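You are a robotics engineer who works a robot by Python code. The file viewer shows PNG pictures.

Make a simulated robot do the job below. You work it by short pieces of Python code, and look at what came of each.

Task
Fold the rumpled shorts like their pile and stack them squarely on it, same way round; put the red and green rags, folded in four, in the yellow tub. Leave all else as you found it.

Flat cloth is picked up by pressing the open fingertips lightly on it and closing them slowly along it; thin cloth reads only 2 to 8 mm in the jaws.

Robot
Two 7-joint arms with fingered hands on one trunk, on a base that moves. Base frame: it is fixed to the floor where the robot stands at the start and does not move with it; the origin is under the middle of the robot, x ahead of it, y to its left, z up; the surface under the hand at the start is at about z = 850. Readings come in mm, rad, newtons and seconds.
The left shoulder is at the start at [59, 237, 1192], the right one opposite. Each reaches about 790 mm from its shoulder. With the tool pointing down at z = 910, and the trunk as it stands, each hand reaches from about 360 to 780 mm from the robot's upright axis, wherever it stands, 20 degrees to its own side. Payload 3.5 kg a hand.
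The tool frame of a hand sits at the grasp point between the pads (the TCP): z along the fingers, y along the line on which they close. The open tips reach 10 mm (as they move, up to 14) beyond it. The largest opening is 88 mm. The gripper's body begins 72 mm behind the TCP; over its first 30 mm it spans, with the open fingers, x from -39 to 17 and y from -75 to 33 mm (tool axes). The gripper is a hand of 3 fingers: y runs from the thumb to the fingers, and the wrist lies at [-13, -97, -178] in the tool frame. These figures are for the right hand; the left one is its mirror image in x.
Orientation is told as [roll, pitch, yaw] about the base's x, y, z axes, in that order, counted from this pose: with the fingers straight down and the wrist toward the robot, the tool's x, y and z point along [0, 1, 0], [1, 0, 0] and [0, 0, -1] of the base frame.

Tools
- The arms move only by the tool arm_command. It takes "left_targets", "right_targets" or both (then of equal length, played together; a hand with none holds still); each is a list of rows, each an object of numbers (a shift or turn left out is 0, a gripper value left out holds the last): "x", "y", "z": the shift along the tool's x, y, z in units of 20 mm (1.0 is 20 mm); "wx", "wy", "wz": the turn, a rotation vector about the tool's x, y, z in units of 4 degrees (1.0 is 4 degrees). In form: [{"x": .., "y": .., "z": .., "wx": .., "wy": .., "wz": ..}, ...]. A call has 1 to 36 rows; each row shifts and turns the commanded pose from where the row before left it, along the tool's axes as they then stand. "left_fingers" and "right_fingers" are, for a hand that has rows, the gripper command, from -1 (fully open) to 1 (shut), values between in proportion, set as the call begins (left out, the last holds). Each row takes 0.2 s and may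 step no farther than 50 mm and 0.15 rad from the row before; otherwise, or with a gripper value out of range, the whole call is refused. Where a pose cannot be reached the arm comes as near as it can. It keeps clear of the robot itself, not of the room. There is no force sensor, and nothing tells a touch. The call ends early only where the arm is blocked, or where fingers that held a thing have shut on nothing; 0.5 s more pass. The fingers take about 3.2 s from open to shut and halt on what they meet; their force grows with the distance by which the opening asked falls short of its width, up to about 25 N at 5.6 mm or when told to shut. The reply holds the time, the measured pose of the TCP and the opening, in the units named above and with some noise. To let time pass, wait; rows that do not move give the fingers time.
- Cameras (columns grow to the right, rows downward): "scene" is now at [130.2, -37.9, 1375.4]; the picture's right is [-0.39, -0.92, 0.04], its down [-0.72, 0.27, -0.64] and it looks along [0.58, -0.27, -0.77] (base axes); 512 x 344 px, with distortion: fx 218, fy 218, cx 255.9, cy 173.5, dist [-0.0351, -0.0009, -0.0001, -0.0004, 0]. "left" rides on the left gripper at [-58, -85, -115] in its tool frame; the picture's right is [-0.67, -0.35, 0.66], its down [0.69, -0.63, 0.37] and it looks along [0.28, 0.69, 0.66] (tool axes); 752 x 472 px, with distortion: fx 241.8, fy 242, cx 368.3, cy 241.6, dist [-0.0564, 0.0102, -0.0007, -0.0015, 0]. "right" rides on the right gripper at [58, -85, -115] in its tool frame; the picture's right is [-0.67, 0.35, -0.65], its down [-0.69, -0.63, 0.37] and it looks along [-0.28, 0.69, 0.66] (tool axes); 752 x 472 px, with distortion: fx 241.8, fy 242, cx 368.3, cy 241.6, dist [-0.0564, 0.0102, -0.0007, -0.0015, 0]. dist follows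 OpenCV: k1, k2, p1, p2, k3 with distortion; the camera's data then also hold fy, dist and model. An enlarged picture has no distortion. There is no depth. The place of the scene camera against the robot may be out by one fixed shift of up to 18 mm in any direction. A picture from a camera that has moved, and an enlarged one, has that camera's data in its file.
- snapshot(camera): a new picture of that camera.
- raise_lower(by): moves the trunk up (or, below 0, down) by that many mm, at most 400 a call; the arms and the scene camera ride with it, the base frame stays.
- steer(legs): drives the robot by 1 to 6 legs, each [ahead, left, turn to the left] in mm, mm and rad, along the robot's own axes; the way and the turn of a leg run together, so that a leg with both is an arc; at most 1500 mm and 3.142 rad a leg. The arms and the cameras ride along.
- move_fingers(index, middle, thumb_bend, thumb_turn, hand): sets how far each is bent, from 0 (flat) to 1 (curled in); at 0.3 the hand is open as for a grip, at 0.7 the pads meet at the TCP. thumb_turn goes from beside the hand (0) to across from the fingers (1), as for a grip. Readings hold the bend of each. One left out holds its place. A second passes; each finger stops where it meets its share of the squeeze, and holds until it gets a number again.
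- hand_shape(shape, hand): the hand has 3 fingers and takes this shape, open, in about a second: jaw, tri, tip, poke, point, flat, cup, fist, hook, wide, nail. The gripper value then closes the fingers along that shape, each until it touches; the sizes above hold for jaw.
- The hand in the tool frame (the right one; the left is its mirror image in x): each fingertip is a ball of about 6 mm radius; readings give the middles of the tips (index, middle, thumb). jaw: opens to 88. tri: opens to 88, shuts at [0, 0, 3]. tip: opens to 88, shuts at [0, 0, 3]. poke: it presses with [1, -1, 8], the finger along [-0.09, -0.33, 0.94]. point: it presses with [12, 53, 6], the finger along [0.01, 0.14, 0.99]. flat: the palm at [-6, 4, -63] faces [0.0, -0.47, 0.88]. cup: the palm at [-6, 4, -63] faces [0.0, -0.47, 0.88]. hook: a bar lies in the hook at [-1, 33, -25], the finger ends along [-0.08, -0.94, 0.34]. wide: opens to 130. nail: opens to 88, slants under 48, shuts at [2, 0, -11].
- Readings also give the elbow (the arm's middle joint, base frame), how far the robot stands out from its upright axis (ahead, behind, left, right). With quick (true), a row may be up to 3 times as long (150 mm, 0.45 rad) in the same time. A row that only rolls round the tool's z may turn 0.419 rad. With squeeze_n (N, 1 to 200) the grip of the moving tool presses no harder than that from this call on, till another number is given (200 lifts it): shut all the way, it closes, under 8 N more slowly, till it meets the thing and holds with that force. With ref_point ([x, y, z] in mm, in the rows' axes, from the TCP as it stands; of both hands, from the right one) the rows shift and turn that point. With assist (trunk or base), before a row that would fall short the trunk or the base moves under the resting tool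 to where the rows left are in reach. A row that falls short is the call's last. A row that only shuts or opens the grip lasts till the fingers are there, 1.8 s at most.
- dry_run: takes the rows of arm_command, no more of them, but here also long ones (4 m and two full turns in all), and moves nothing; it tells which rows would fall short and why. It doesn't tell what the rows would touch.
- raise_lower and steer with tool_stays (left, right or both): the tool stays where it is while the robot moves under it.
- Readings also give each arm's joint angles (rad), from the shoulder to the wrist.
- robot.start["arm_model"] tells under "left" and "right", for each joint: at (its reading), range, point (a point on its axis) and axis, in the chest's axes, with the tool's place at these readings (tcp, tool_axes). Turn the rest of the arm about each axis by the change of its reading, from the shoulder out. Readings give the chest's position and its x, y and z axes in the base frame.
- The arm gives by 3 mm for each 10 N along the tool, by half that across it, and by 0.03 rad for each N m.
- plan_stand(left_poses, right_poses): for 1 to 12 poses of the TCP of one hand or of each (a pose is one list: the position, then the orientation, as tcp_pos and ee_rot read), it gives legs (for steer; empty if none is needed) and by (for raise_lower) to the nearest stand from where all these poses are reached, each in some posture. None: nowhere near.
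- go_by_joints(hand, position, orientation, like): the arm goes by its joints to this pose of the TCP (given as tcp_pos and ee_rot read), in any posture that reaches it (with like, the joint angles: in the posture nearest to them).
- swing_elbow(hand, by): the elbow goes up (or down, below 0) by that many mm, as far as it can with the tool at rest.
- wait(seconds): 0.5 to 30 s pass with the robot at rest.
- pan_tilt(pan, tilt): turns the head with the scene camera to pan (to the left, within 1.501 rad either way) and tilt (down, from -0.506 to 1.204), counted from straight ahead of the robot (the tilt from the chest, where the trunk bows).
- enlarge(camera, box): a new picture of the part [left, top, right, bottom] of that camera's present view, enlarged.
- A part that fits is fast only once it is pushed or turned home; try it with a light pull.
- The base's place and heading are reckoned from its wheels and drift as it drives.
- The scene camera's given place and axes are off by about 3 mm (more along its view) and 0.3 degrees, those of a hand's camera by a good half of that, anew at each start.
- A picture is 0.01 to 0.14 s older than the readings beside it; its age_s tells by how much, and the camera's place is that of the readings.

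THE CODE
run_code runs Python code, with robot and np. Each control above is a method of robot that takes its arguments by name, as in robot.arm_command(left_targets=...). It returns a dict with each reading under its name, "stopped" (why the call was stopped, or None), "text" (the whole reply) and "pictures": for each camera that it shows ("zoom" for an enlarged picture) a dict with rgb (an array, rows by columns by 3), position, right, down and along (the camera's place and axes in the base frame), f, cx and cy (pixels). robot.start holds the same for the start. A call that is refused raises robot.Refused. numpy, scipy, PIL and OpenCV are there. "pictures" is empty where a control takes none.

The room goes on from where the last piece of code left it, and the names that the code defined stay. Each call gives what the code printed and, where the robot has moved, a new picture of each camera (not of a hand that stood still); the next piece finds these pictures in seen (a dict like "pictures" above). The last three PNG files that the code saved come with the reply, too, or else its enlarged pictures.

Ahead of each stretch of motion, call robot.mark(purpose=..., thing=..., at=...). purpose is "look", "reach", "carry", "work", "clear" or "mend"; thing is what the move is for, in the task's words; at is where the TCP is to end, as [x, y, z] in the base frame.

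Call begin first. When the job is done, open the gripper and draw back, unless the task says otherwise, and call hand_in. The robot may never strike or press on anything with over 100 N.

Request:
begin()

```text
The code runs in /workdir/runs/start0.
clock: 0.0
left_tcp_pos: [552.1, 95.8, 1081.5]
left_ee_rot: [0.0, 0.0, 0.0]
left_finger_gap: 87.8
left_shape: jaw
left_bend: [0.3, 0.3, 0.3, 0.97]
left_fingertips: [[-4.8, 49.4, 2.2], [8.7, 49.4, 3.1], [0.3, -50.3, 1.2]]
left_joint angles: [1.168, 0.489, -0.473, 1.761, 1.499, -2.426, 1.766]
left_elbow: [335.0, 306.0, 1088.0]
right_tcp_pos: [361.3, -317.4, 987.0]
right_ee_rot: [0.0, 0.0, 0.0]
right_finger_gap: 87.6
right_shape: jaw
right_bend: [0.3, 0.3, 0.3, 0.97]
right_fingertips: [[5.5, 49.2, 2.1], [-8.8, 50.4, 2.7], [0.0, -49.7, 0.7]]
right_joint angles: [0.101, 0.979, 0.187, 2.512, 1.539, -2.044, 1.365]
right_elbow: [77.0, -492.0, 1019.0]
trunk travel left (down, up): [-261.0, 193.0]
robot x, y, heading: [-1.4, 4.8, -0.001]
stands out: [620.0, 230.0, 380.0, 570.0]
chest position: [3.1, -1.1, 1185.4]
chest axes: [[0.9947, 0.0001, -0.1023], [0.0, 1.0, 0.0009], [0.1023, -0.0009, 0.9947]]
head pan, tilt: [-0.398, 0.78]
at 0 s; pictures: scene, right, left
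```

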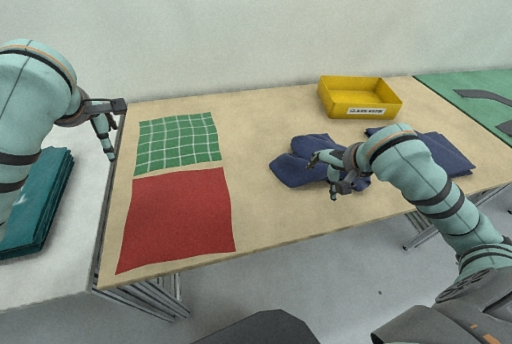

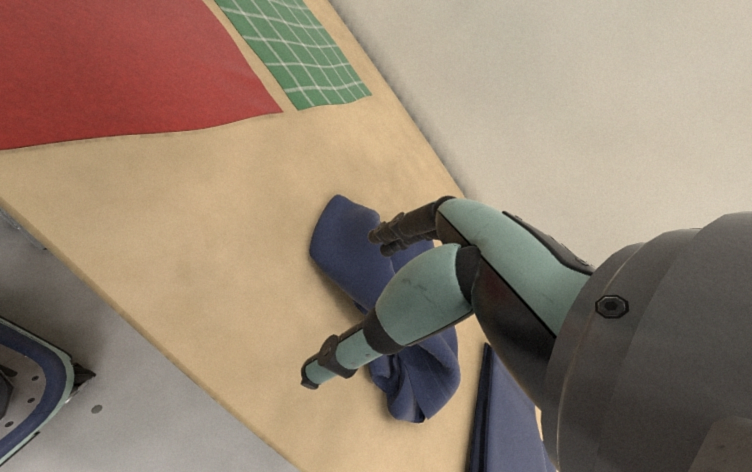

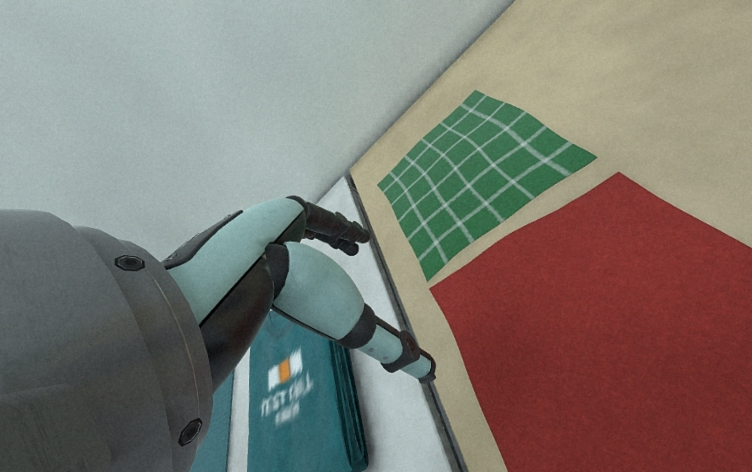

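```python
import numpy as np, cv2
from PIL import Image
print(robot.start.keys())
for k,v in robot.start.items():
    if k not in('pictures','text'): print(k,v)
P=robot.start['pictures']
for k,v in P.items():
    print(k,{a:(b if a!='rgb' else b.shape) for a,b in v.items()})
r=robot.enlarge(camera='scene',box=[250,60,512,236])
print({a:(b if a!='rgb' else b.shape) for a,b in r['pictures']['zoom'].items()})
r=robot.enlarge(camera='scene',box=[60,90,300,300])
```

```text
dict_keys(['stopped', 'text', 'clock', 'left_tcp_pos', 'left_ee_rot', 'left_finger_gap', 'left_shape', 'left_bend', 'left_fingertips', 'left_joint angles', 'left_elbow', 'right_tcp_pos', 'right_ee_rot', 'right_finger_gap', 'right_shape', 'right_bend', 'right_fingertips', 'right_joint angles', 'right_elbow', 'trunk travel left (down, up)', 'robot x, y, heading', 'stands out', 'chest position', 'chest axes', 'head pan, tilt', 'pictures', 'arm_model'])
stopped None
clock 0.0
left_tcp_pos [552.1, 95.8, 1081.5]
left_ee_rot [0.0, 0.0, 0.0]
left_finger_gap 87.8
left_shape jaw
left_bend [0.3, 0.3, 0.3, 0.97]
left_fingertips [[-4.8, 49.4, 2.2], [8.7, 49.4, 3.1], [0.3, -50.3, 1.2]]
left_joint angles [1.168, 0.489, -0.473, 1.761, 1.499, -2.426, 1.766]
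left_elbow [335.0, 306.0, 1088.0]
right_tcp_pos [361.3, -317.4, 987.0]
right_ee_rot [0.0, 0.0, 0.0]
right_finger_gap 87.6
right_shape jaw
right_bend [0.3, 0.3, 0.3, 0.97]
right_fingertips [[5.5, 49.2, 2.1], [-8.8, 50.4, 2.7], [0.0, -49.7, 0.7]]
right_joint angles [0.101, 0.979, 0.187, 2.512, 1.539, -2.044, 1.365]
right_elbow [77.0, -492.0, 1019.0]
trunk travel left (down, up) [-261.0, 193.0]
robot x, y, heading [-1.4, 4.8, -0.001]
stands out [620.0, 230.0, 380.0, 570.0]
chest position [3.1, -1.1, 1185.4]
chest axes [[0.9947, 0.0001, -0.1023], [0.0, 1.0, 0.0009], [0.1023, -0.0009, 0.9947]]
head pan, tilt [-0.398, 0.78]
arm_model {'left': {'at': [1.16693, 0.48887, -0.47368, 1.76034, 1.49994, -2.42636, 1.76575], 'range': [[-1.15192, 2.96706], [-0.40143, 2.56563], [-2.56563, 2.56563], [0.03491, 2.51327], [-2.86234, 2.86234], [-2.86234, 2.86234], [-3.00197, 3.00197]], 'point': [[37.0, 174.1, 0.8], [55.3, 238.0, 12.3], [136.9, 264.4, -15.8], [339.8, 307.2, -63.5], [390.6, 247.6, -8.0], [439.0, 111.0, 121.5], [476.5, 110.9, 81.3]], 'axis': [[0.0006, -0.9556, -0.2946], [0.3908, -0.271, 0.8797], [-0.904, -0.2931, 0.3113], [-0.0239, -0.6924, -0.7212], [-0.2489, 0.7028, -0.6665], [-0.9623, 0.1678, -0.2142], [-0.6821, 0.0023, 0.7312]], 'slides': [False, False, False, False, False, False, False], 'tcp': [553.9, 97.8, -45.1], 'tool_axes': [[0.0006, 1.0, -0.0026], [0.9945, -0.0004, 0.1047], [0.1047, -0.0026, -0.9945]]}, 'right': {'at': [0.1014, 0.9793, 0.18675, 2.51101, 1.53973, -2.04396, 1.36432], 'range': [[-1.15192, 2.96706], [-0.40143, 2.56563], [-2.56563, 2.56563], [0.03491, 2.51327], [-2.86234, 2.86234], [-2.86234, 2.86234], [-3.00197, 3.00197]], 'point': [[37.0, -171.9, 1.1], [39.0, -239.2, 1.3], [46.2, -314.2, -48.6], [90.9, -491.2, -157.9], [161.0, -449.7, -107.1], [259.0, -328.0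, 8.5], [296.5, -328.1, -31.8]], 'axis': [[-0.0008, -0.9551, 0.2964], [-0.9946, -0.0299, -0.0991], [0.08, -0.8294, -0.5528], [-0.2492, -0.5536, 0.7946], [0.5045, 0.6262, 0.5945], [0.9611, -0.1769, 0.2121], [0.6817, -0.0008, -0.7316]], 'slides': [False, False, False, False, False, False, False], 'tcp': [373.9, -315.5, -158.3], 'tool_axes': [[-0.0003, 1.0, -0.0013], [0.9946, 0.0004, 0.1042], [0.1042, -0.0013, -0.9946]]}}
scene {'position': array([ 130.2,  -37.9, 1375.4]), 'right': array([-0.3851, -0.9221,  0.0387]), 'down': array([-0.7181,  0.273 , -0.6402]), 'along': array([ 0.5798, -0.2744, -0.7672]), 'f': 218.0, 'cx': 255.9, 'cy': 173.5, 'fy': 218.0, 'dist': array([-0.0351, -0.0009, -0.0001, -0.0004,  0.    ]), 'model': 'radial', 'age_s': 0.039, 'rgb': (344, 512, 3)}
right {'position': array([ 276.9, -260.2, 1102.6]), 'right': array([ 0.3491, -0.6705,  0.6546]), 'down': array([-0.6293, -0.6853, -0.3664]), 'along': array([ 0.6944, -0.284 , -0.6612]), 'f': 241.8, 'cx': 368.3, 'cy': 241.6, 'fy': 242.0, 'dist': array([-0.0564,  0.0102, -0.0007, -0.0015,  0.    ]), 'model': 'radial', 'age_s': 0.018, 'rgb': (472, 752, 3)}
left {'position': array([ 467. ,   38.5, 1198.4]), 'right': array([-0.3487, -0.67  , -0.6555]), 'down': array([-0.6291,  0.6857, -0.3663]), 'along': array([ 0.6948,  0.2846, -0.6605]), 'f': 241.8, 'cx': 368.3, 'cy': 241.6, 'fy': 242.0, 'dist': array([-0.0564,  0.0102, -0.0007, -0.0015,  0.    ]), 'model': 'radial', 'age_s': 0.044, 'rgb': (472, 752, 3)}
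{'position': array([ 130.2,  -37.9, 1375.4]), 'right': array([-0.3851, -0.9221,  0.0387]), 'down': array([-0.7181,  0.273 , -0.6402]), 'along': array([ 0.5798, -0.2744, -0.7672]), 'f': 396.0, 'cx': 10.7, 'cy': 223.2, 'age_s': 0.039, 'rgb': (346, 512, 3)}
at 0 s; pictures: 002_zoom.png, 003_zoom.png
```

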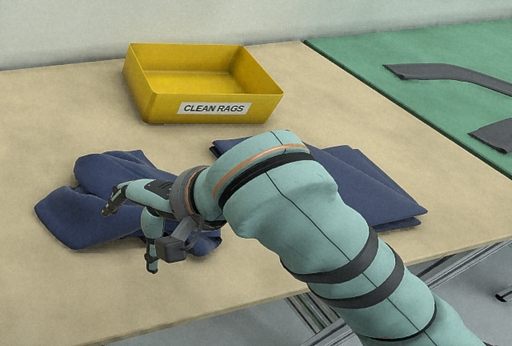

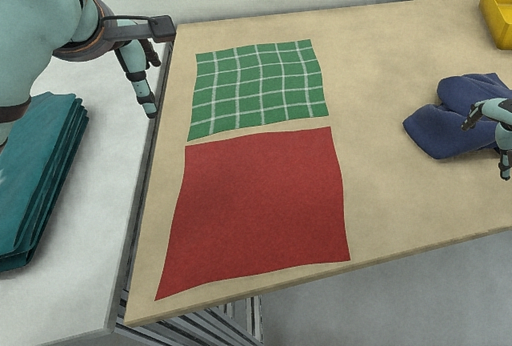

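```python
import os
print(os.getcwd())
def Kd(p):
    K=np.array([[p['f'],0,p['cx']],[0,p.get('fy',p['f']),p['cy']],[0,0,1.]])
    d=np.array(p.get('dist',np.zeros(5)),float)
    return K,d
def Rc(p): return np.array([p['right'],p['down'],p['along']],float)
def ray(p,uv):
    K,d=Kd(p)
    n=cv2.undistortPointsIter(np.array(uv,float).reshape(-1,1,2),K,d,None,None,(3,100,1e-9)).reshape(-1,2)
    v=np.c_[n,np.ones(len(n))]@Rc(p)
    return v/np.linalg.norm(v,axis=1,keepdims=True)
def onz(p,uv,z=850):
    v=ray(p,uv); o=np.array(p['position'],float)
    t=(z-o[2])/v[:,2]
    return o+v*t[:,None]
def proj(p,X):
    X=np.array(X,float).reshape(-1,3)
    K,d=Kd(p)
    c=(X-np.array(p['position']))@Rc(p).T
    zz=np.maximum(c[:,2],1e-6)
    x=c[:,0]/zz;y=c[:,1]/zz
    r2=x*x+y*y
    k=1+d[0]*r2+d[1]*r2**2+d[4]*r2**3
    xd=x*k+2*d[2]*x*y+d[3]*(r2+2*x*x); yd=y*k+d[2]*(r2+2*y*y)+2*d[3]*x*y
    uv=np.c_[K[0,0]*xd+K[0,2],K[1,1]*yd+K[1,2]]
    uv[(c[:,2]<=1)|(r2>4.5)]=-1e4
    return uv
def tri(obs):
    A=np.zeros((3,3));b=np.zeros(3);L=[]
    for p,uv in obs:
        v=ray(p,[uv])[0];o=np.array(p['position'],float)
        M=np.eye(3)-np.outer(v,v);A+=M;b+=M@o;L.append((M,o))
    X=np.linalg.solve(A,b)
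    return X,[float(np.linalg.norm(M@(X-o))) for M,o in L]
def top(p,x0,x1,y0,y1,z=850,s=1.0,grid=50,name=None,gain=1.0):
    # picture: up = +x, left = +y
    xs=np.arange(x1,x0,-1/s);ys=np.arange(y1,y0,-1/s)
    Y,X=np.meshgrid(ys,xs)
    uv=proj(p,np.c_[X.ravel(),Y.ravel(),np.full(X.size,z)]).astype(np.float32)
    im=cv2.remap(p['rgb'],uv[:,0].reshape(X.shape),uv[:,1].reshape(X.shape),cv2.INTER_CUBIC)
    im=np.clip(im.astype(float)*gain,0,255).astype(np.uint8)
    if grid:
        ov=im.copy()
        for x in range(int(np.ceil(x0/grid)*grid),int(x1)+1,grid):
            r=int(round((x1-x)*s));cv2.line(ov,(0,r),(im.shape[1],r),(255,255,255),1)
        for y in range(int(np.ceil(y0/grid)*grid),int(y1)+1,grid):
            c=int(round((y1-y)*s));cv2.line(ov,(c,0),(c,im.shape[0]),(255,255,255),1)
        im=cv2.addWeighted(ov,0.25,im,0.75,0)
        for x in range(int(np.ceil(x0/grid)*grid),int(x1)+1,grid):
            cv2.putText(im,str(x),(2,int((x1-x)*s)-2),0,0.38,(255,255,0),1,cv2.LINE_AA)
        for y in range(int(np.ceil(y0/grid)*grid),int(y1)+1,grid):
            cv2.putText(im,str(y),(int((y1-y)*s)+2,12),0,0.38,(0,255,255),1,cv2.LINE_AA)
    if name: Image.fromarray(im).save(name)
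    return im
P0=robot.start['pictures']
top(P0['scene'],150,1000,-1150,400,s=0.8,grid=100,name='a.png')
top(P0['right'],150,1000,-1150,400,s=0.8,grid=100,name='b.png')
top(P0['left'],150,1000,-700,400,s=0.8,grid=100,name='c.png')
print(tri([(P0['scene'],(223,167)),(P0['left'],(619,172)),(P0['right'],(283,112))]))
print(tri([(P0['scene'],(210,112)),(P0['left'],(476,90)),(P0['right'],(372,96))]))
print(tri([(P0['scene'],(221.5,160)),(P0['left'],(597,157)),(P0['right'],(298,110))]))
```

```text
/workdir/runs/start0
(array([ 600.68839263, -140.95743621,  849.72297672]), [8.35938670058752, 3.8226655133403717, 4.706148776047808])
(array([ 912.11979062, -183.24683386,  848.96137207]), [9.898882180225897, 4.862536958279978, 5.39036936284414])
(array([ 633.02888355, -146.65344287,  849.78899529]), [9.300139092665207, 4.449824028473267, 4.941949229050729])
at 0 s; pictures: a.png, b.png, c.png
```

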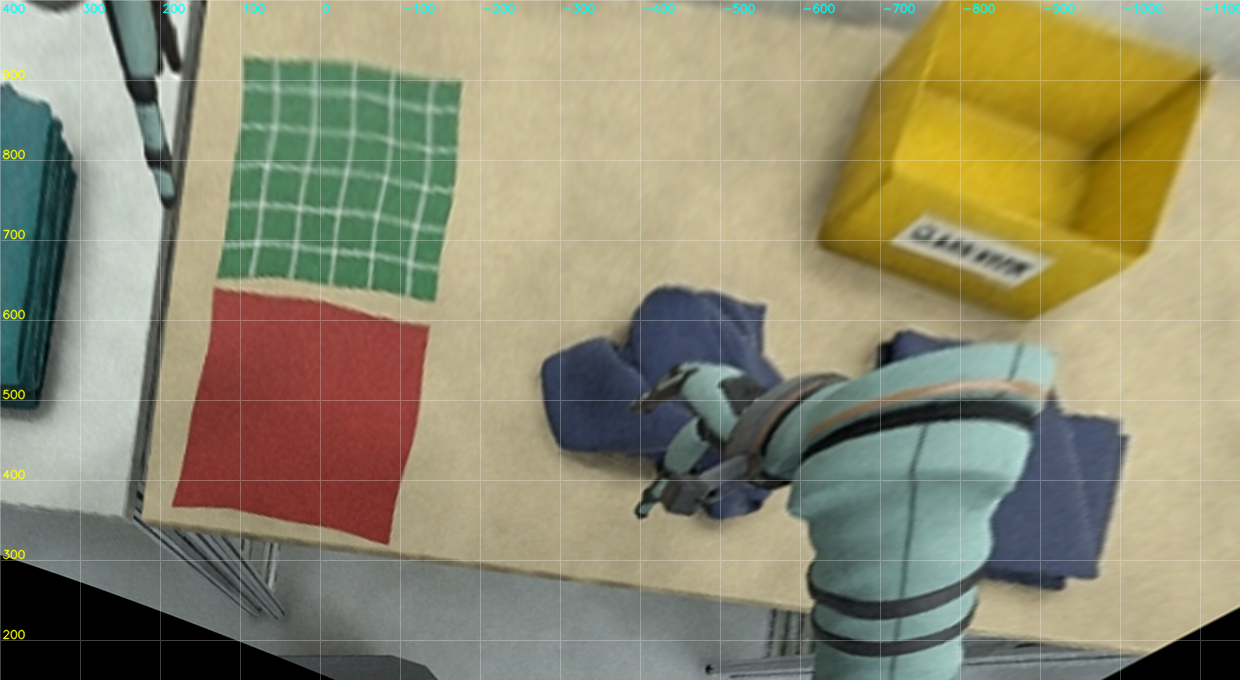

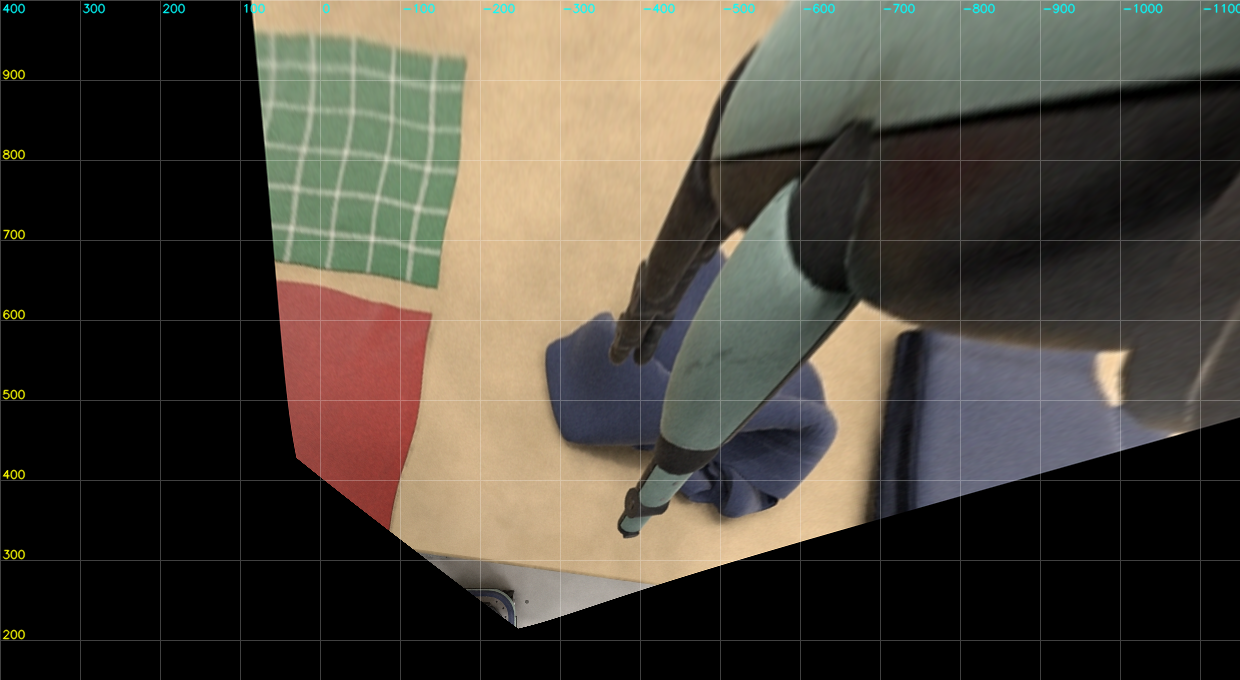

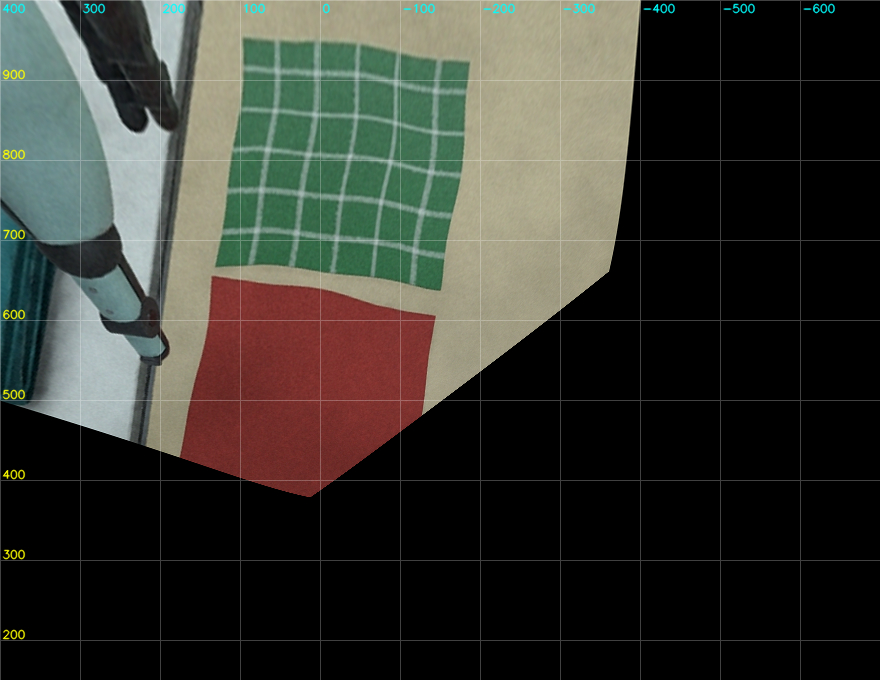

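```python
def crop(p,box,k=4,name=None,gain=1.0):
    im=p['rgb'][box[1]:box[3],box[0]:box[2]]
    im=cv2.resize(im,None,fx=k,fy=k,interpolation=cv2.INTER_CUBIC)
    im=np.clip(im.astype(float)*gain,0,255).astype(np.uint8)
    if name: Image.fromarray(im).save(name)
    return im
from scipy.optimize import least_squares
# dense alignment of top views on green rag
def gray_top(p,z,box,s=1):
    im=top(p,*box,z=z,s=s,grid=0).astype(np.float32)
    g=im[...,0]/(im.sum(2)+1)
    g=cv2.GaussianBlur(g,(0,0),2.5)
    return (g-g.mean())/g.std()
def shifted(p,d):
    q=dict(p);q['position']=np.array(p['position'])+np.array(d);return q
box=(560,960,-230,40)
for z in range(844,864,2):
    a=gray_top(P0['left'],z,box);b=gray_top(P0['right'],z,box)
    print(z,round(float((a*b).mean()),4),cv2.phaseCorrelate(a,b)[0])
```

```text
844 0.9306 (0.036594266267087505, -0.06262371976967529)
846 0.9438 (0.049009189602912784, -0.08019570088274008)
848 0.9579 (0.024187453652501745, -0.1189814528770512)
850 0.9715 (-0.05308468569313618, -0.14767532389788585)
852 0.9823 (-0.14134822268445646, -0.1675655062832675)
854 0.9877 (-0.03548996968285678, -0.05435523014634214)
856 0.986 (0.1080219095719599, 0.09024543698043885)
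858 0.977 (0.7080981704266378, 0.43124217144432464)
860 0.9538 (2.8315842958823225, 0.08269594099124333)
862 0.9074 (3.831968069626413, 0.04431055967540942)
at 0 s; pictures: none, as the robot has not moved
```

```python
from scipy.optimize import minimize
def chrom(p,z,box,sig=3):
    im=top(p,*box,z=z,s=1,grid=0).astype(np.float32)
    valid=(im.sum(2)>0)
    g=im[...,0]/(im.sum(2)+1)
    return cv2.GaussianBlur(g,(0,0),sig),valid
boxL=(480,970,-220,140)
for z in (851,854):
    a,va=chrom(P0['left'],z,boxL)
    va=cv2.erode(va.astype(np.uint8),np.ones((15,15)))>0
    def cost(d):
        b,vb=chrom(shifted(P0['scene'],d),z,boxL)
        return -np.corrcoef(a[va],b[va])[0,1]
    r=minimize(cost,[8,-3,8],method='Nelder-Mead',options=dict(xatol=.2,fatol=1e-5,initial_simplex=np.array([[8,-3,8],[14,-3,8],[8,3,8],[8,-3,14.]])))
    print(z,r.x,r.fun)
print(proj(P0['scene'],[[361.3-49.7,-317.4,986.3],[361.3+49.2,-317.4+5.5,985],[552.1-50.3,96,1080.3],[552.1+49.4,91,1079]]))
Z1=robot.enlarge(camera='scene',box=[290,135,380,205])['pictures']['zoom']
Z2=robot.enlarge(camera='scene',box=[70,100,160,170])['pictures']['zoom']
print(proj(Z1,[[361.3-49.7,-317.4,986.3],[361.3+49.2,-317.4+5.5,985],[361.3+50.4,-317.4-8.8,984.3]]))
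print(proj(Z2,[[552.1-50.3,96,1080.3],[552.1+49.4,91,1079]]))
```

```text
851 [-2.48675589 -3.55329566 18.42490128] -0.998019308754168
854 [ 0.30839682 -2.86997371 16.8174359 ] -0.9980246340472296
[[333.90684389 192.70016239]
 [308.36536871 162.91116062]
 [108.73717298 151.59637685]
 [112.31309013 121.2437841 ]]
[[248.32106843 283.87949993]
 [122.56165579 138.23192263]
 [144.97412567 130.27408101]]
[[229.76750866 256.09564628]
 [246.47128438 108.32957326]]
at 0 s; pictures: 004_zoom.png, 005_zoom.png
```

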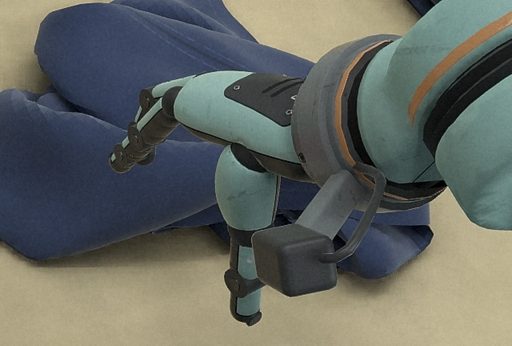

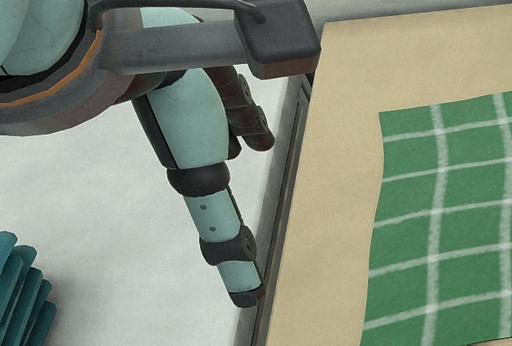

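```python
obs=[(Z1,[361.3-49.7,-317.4,986.3],(247,314)),(Z1,[361.3+49.2,-317.4+5.5,985],(119,162)),(Z2,[552.1-50.3,96,1080.3],(245,293)),(Z2,[552.1+49.4,91,1079],(260,139))]
def res(d): return np.concatenate([proj(shifted(p,d),X)[0]-np.array(uv) for p,X,uv in obs])
r=least_squares(res,[0,0,15]);print(r.x,r.fun.round(1))
for d in ([0.3,-2.9,16.8],[-2.5,-3.5,18.4]): print(res(d).round(1))
```

```text
[ 5.9665872  -0.60626989 13.69573223] [-1.4 -2.7  2.7  2.7 -0.2 -1.7 -0.7  2.2]
[-14.8  -7.   -8.2   0.1  -2.8  -4.5  -3.1   1.4]
[-20.5  -9.4 -12.6  -1.4  -2.5  -6.   -2.9   0.8]
at 0 s; pictures: none, as the robot has not moved
```

```python
SH=np.array([3.5,-1.5,15.0])
def S(p): return shifted(p,SH)
Z3=robot.enlarge(camera='scene',box=[390,110,490,190])['pictures']['zoom']
Z4=robot.enlarge(camera='right',box=[400,300,600,472])['pictures']['zoom']
Z5=robot.enlarge(camera='right',box=[280,180,500,440])['pictures']['zoom']
```

```text
at 0 s; pictures: 006_zoom.png, 007_zoom.png, 008_zoom.png
```

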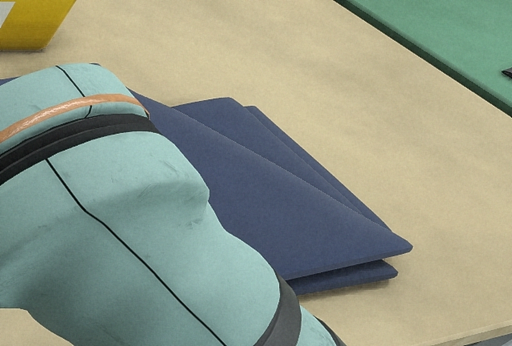

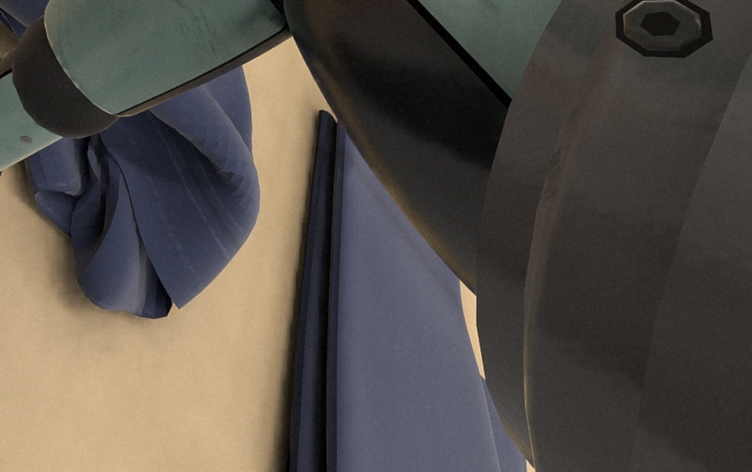

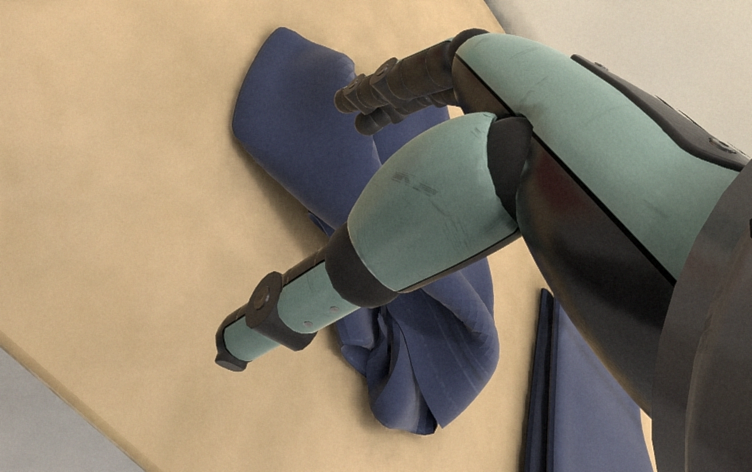

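```python
e=onz(S(P0['scene']),[(97,288),(250,253),(400,214),(505,183)],852);print(e)
print(np.polyfit(e[:,1],e[:,0],1))
print(onz(S(P0['scene']),[(405,247),(187,316),(470,208)],0))
robot.mark(purpose='reach',thing='rumpled shorts',at=[490,-450,950])
r=robot.steer(legs=[[-28,-404,-0.127]])
print(r['text'])
r=robot.pan_tilt(pan=-0.2,tilt=0.85)
print(r['text'])
```

```text
[[  359.83924466   227.31684129   852.        ]
 [  309.31005206  -119.57130967   852.        ]
 [  248.97977332  -566.12517234   852.        ]
 [  191.89681267 -1027.49399673   852.        ]]
[1.3369842e-01 3.2717121e+02]
[[  224.30065554 -1233.8889717      0.        ]
 [  393.13548118   196.37766451     0.        ]
 [  246.21643889 -1996.44093418     0.        ]]
clock: 3.0
left_tcp_pos: [506.8, -371.5, 1081.8]
left_ee_rot: [0.002, 0.002, -0.131]
left_finger_gap: 87.8
left_shape: jaw
left_bend: [0.3, 0.3, 0.3, 0.97]
left_fingertips: [[-4.8, 49.4, 2.2], [8.7, 49.4, 3.1], [0.3, -50.3, 1.2]]
left_joint angles: [1.169, 0.489, -0.475, 1.759, 1.503, -2.428, 1.768]
left_elbow: [319.0, -133.0, 1088.0]
right_tcp_pos: [263.8, -755.8, 986.8]
right_ee_rot: [0.004, 0.002, -0.131]
right_finger_gap: 87.8
right_shape: jaw
right_bend: [0.3, 0.3, 0.3, 0.97]
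right_fingertips: [[5.5, 49.2, 2.1], [-8.8, 50.4, 2.7], [0.0, -49.7, 0.7]]
right_joint angles: [0.101, 0.981, 0.187, 2.51, 1.541, -2.044, 1.365]
right_elbow: [-40.0, -891.0, 1019.0]
trunk travel left (down, up): [-261.0, 193.0]
robot x, y, heading: [-53.5, -399.0, -0.135]
stands out: [620.0, 230.0, 370.0, 570.0]
chest position: [-50.1, -395.7, 1185.4]
chest axes: [[0.9863, -0.1296, -0.1024], [0.1305, 0.9915, 0.0019], [0.1013, -0.0153, 0.9947]]
head pan, tilt: [-0.398, 0.78]
clock: 4.1
left_tcp_pos: [507.0, -370.0, 1081.7]
left_ee_rot: [0.0, 0.002, -0.131]
left_finger_gap: 87.8
left_shape: jaw
left_bend: [0.3, 0.3, 0.3, 0.97]
left_fingertips: [[-4.8, 49.4, 2.2], [8.7, 49.4, 3.1], [0.3, -50.3, 1.2]]
left_joint angles: [1.168, 0.489, -0.475, 1.759, 1.503, -2.428, 1.766]
left_elbow: [319.0, -133.0, 1088.0]
right_tcp_pos: [263.9, -754.6, 987.1]
right_ee_rot: [0.002, 0.002, -0.131]
right_finger_gap: 87.8
right_shape: jaw
right_bend: [0.3, 0.3, 0.3, 0.97]
right_fingertips: [[5.5, 49.2, 2.1], [-8.8, 50.4, 2.7], [0.0, -49.7, 0.7]]
right_joint angles: [0.101, 0.981, 0.187, 2.51, 1.541, -2.044, 1.365]
right_elbow: [-40.0, -891.0, 1019.0]
trunk travel left (down, up): [-261.0, 193.0]
robot x, y, heading: [-53.5, -398.8, -0.135]
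stands out: [620.0, 230.0, 380.0, 570.0]
chest position: [-50.0, -394.5, 1185.4]
chest axes: [[0.9863, -0.1295, -0.1023], [0.1303, 0.9915, 0.001], [0.1013, -0.0143, 0.9948]]
head pan, tilt: [-0.201, 0.848]
at 4 s; pictures: scene, right, left
```

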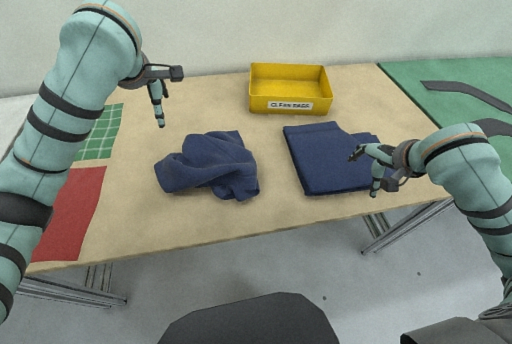

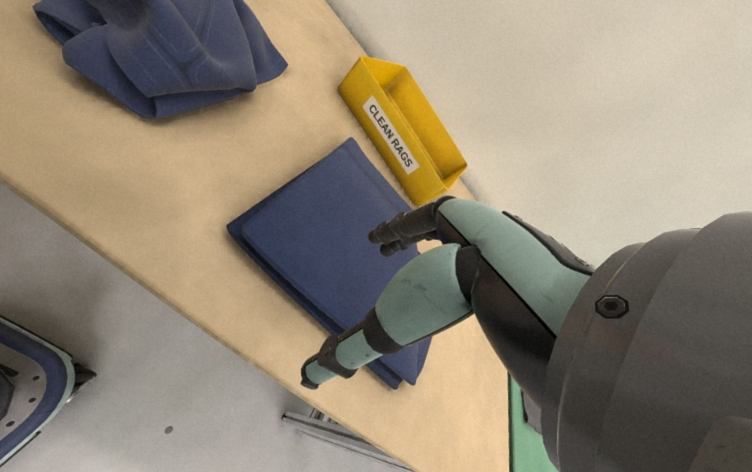

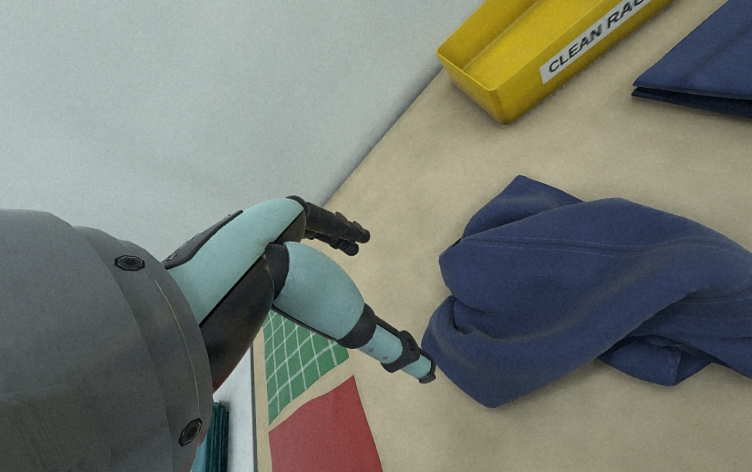

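```python
P1=dict(seen)
def zoom(cam,box,name=None,gain=1.0,k=1.0,gamma=1.0):
    p=robot.enlarge(camera=cam,box=list(box))['pictures']['zoom']
    if name:
        im=(p['rgb']/255.)**gamma*255*gain
        if k!=1: im=cv2.resize(im,None,fx=k,fy=k,interpolation=cv2.INTER_CUBIC)
        Image.fromarray(np.clip(im,0,255).astype(np.uint8)).save(name)
    return p
Zp=zoom('scene',[275,110,405,205],'a.png',gain=1.7,k=2)
Zr=zoom('right',[210,120,470,400],'b.png',gain=1.7,k=1.5)
Zs=zoom('scene',[145,120,275,210],'c.png',gain=1.7,k=2)
```

```text
at 4 s; pictures: a.png, b.png, c.png
```

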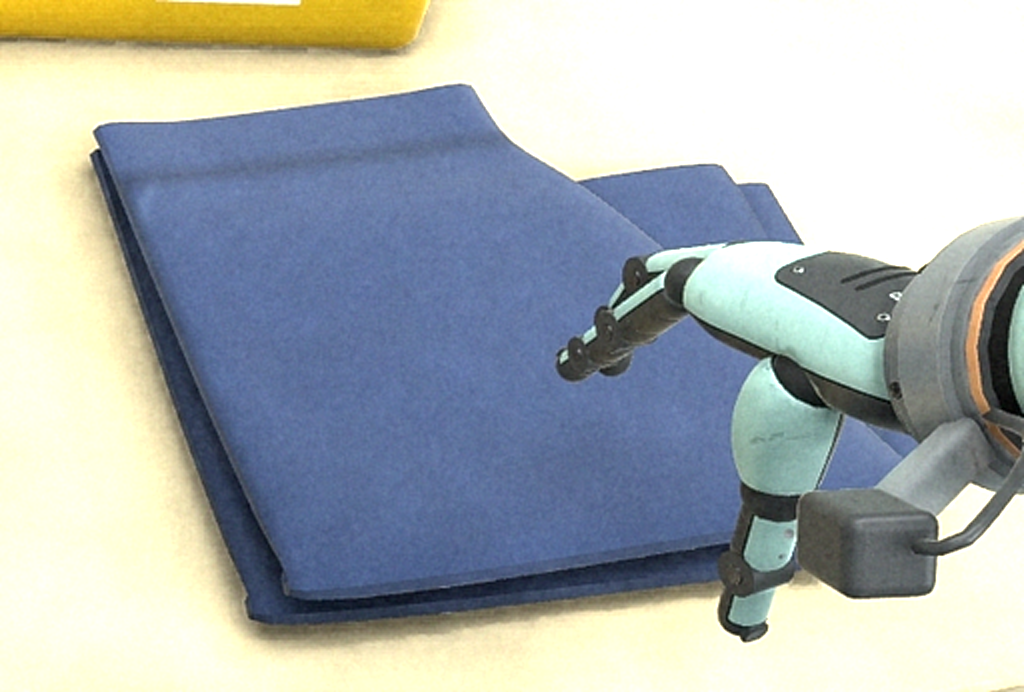

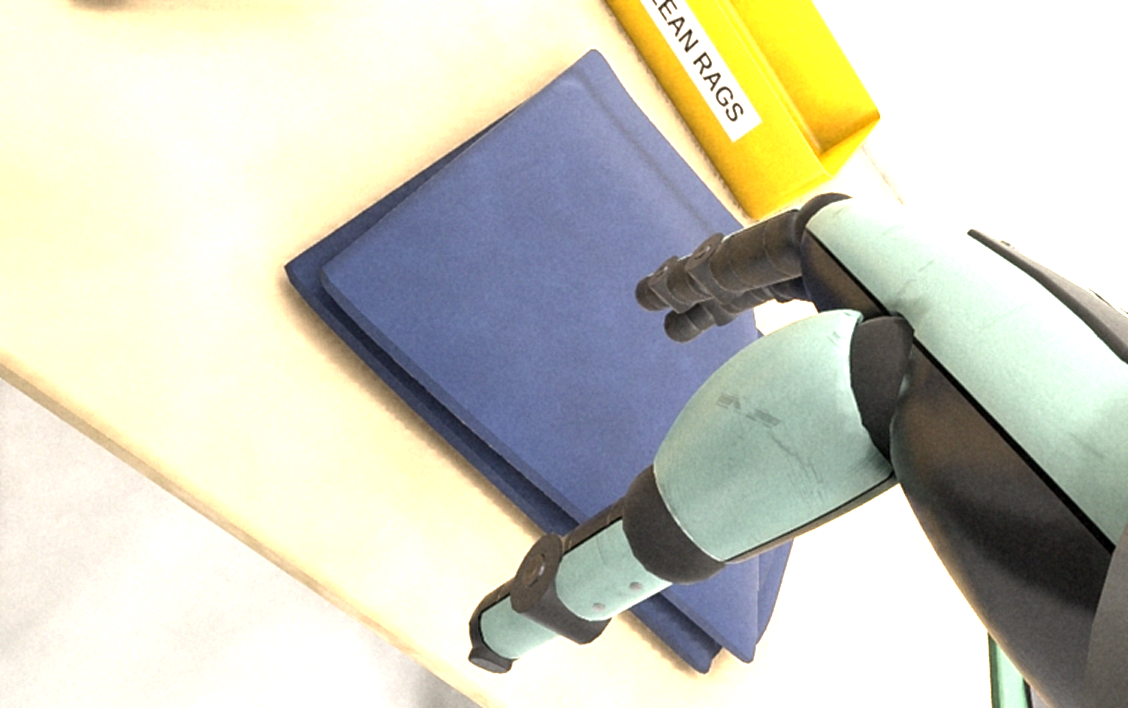

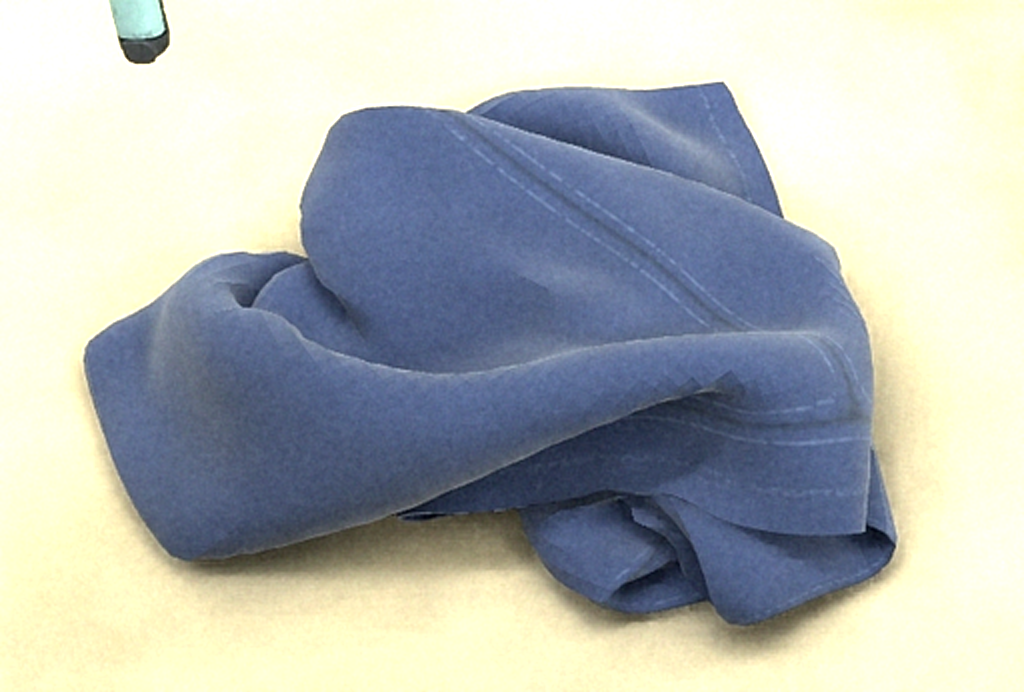

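```python
TH=-0.133
U=np.array([np.cos(TH),np.sin(TH),0]);V=np.array([-np.sin(TH),np.cos(TH),0]);ZZ=np.array([0,0,1.])
RT=np.array([U,V,ZZ]).T   # table->base
def T2B(p): return np.array(p,float)@RT.T
def B2T(p): return np.array(p,float)@RT
def inT(p):
    q=dict(p)
    for k in('position','right','down','along'): q[k]=B2T(p[k])
    return q
def ST(p): return inT(S(p))
top(ST(Zp),330,760,-1020,-560,z=875,s=2,grid=50,name='a.png',gain=1.6)
top(inT(Zr),330,760,-1020,-560,z=875,s=2,grid=50,name='b.png',gain=1.6)
top(ST(Z3),330,760,-1020,-560,z=875,s=2,grid=50,name='c.png',gain=1.6)
for nm,a,b in [('far-left top',(96,130),(594,50)),('near-left top',(288,592),(322,280)),('near-left low',(250,618),(286,268))]:
    print(nm,tri([(ST(Zp),np.array(a)/2),(inT(Zr),np.array(b)/1.5)]))
```

```text
far-left top (array([ 665.88589636, -628.99999073,  874.87594535]), [1.0091659185653208, 1.0091659185656012])
near-left top (array([ 401.70821905, -631.65812051,  874.09563073]), [1.691161000026779, 1.691161000026825])
near-left low (array([ 400.72085161, -618.3552319 ,  862.3006806 ]), [0.6422215618984027, 0.642221561898404])
at 4 s; pictures: a.png, b.png, c.png
```

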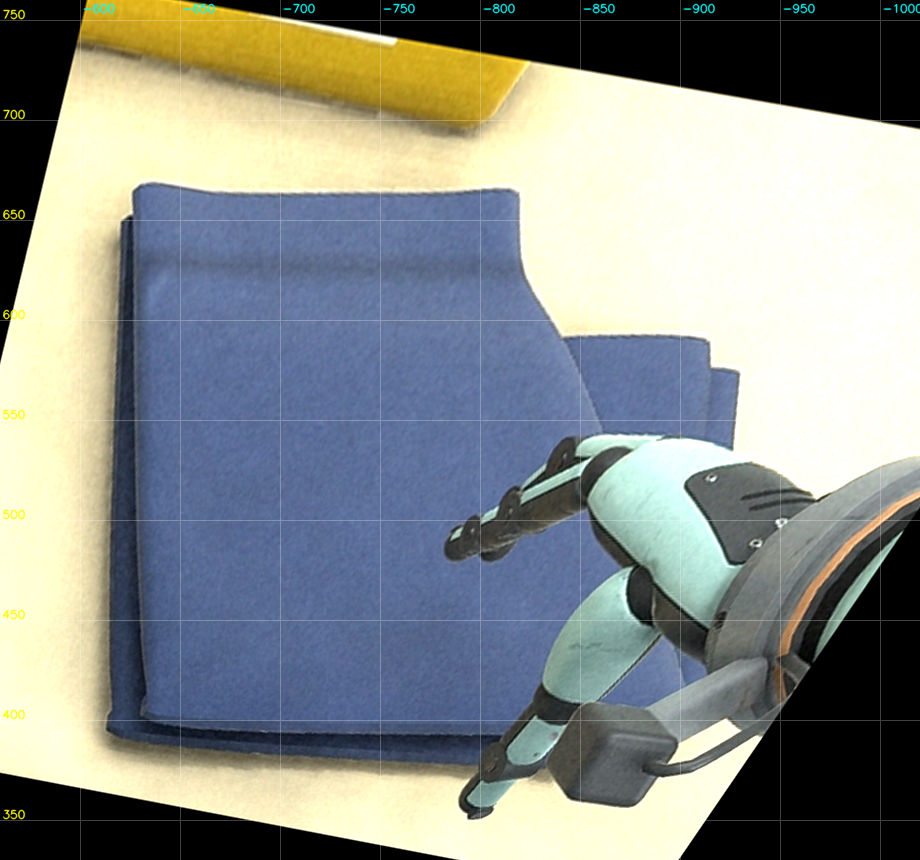

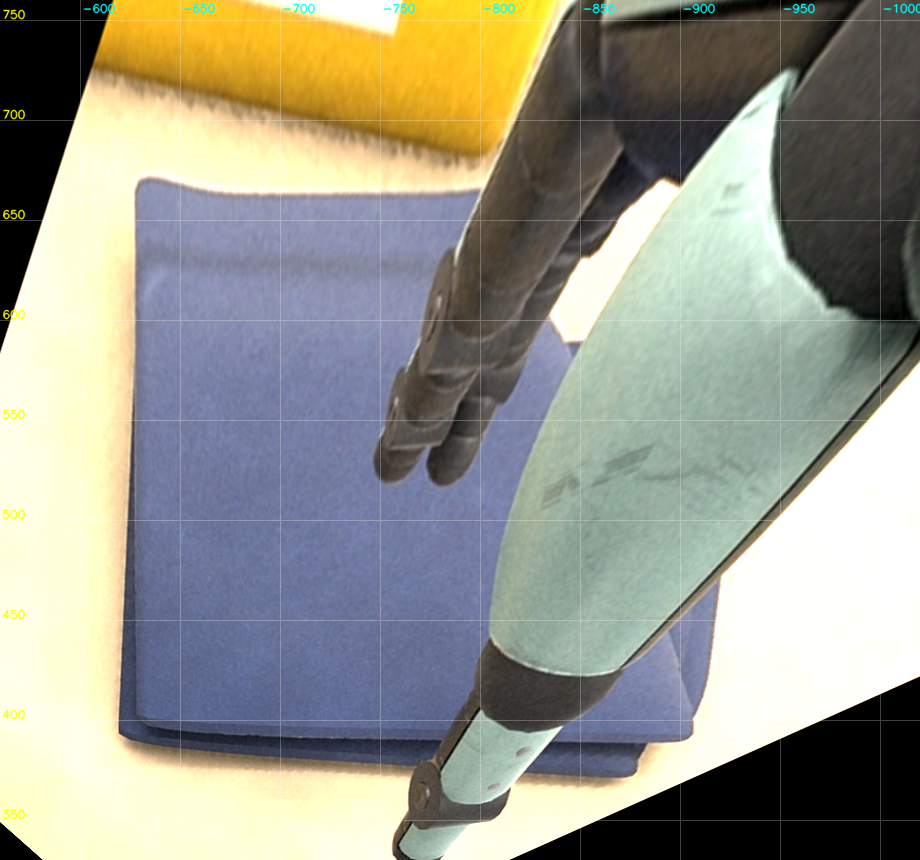

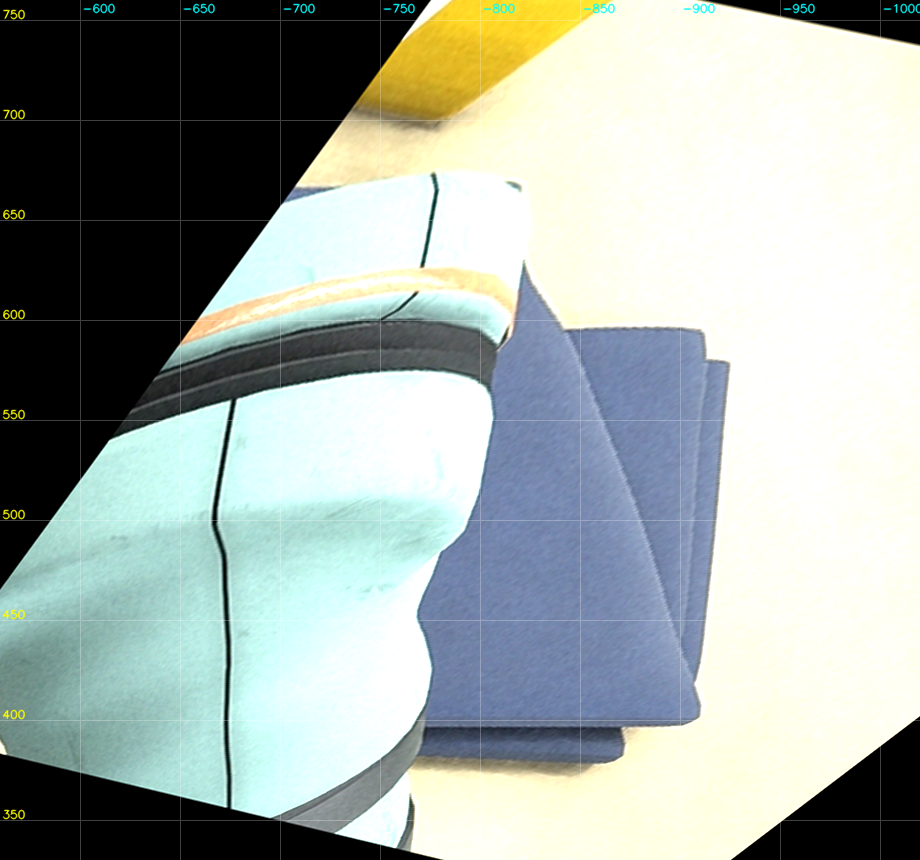

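```python
Zl=zoom('left',[410,160,752,420],'a.png',gain=2.0,k=1.6)
Zr2=zoom('right',[20,0,300,140],'b.png',gain=1.7,k=1.6)
Zs2=zoom('scene',[190,160,270,210],'c.png',gain=2.0,k=2.2)
```

```text
at 4 s; pictures: a.png, b.png, c.png
```

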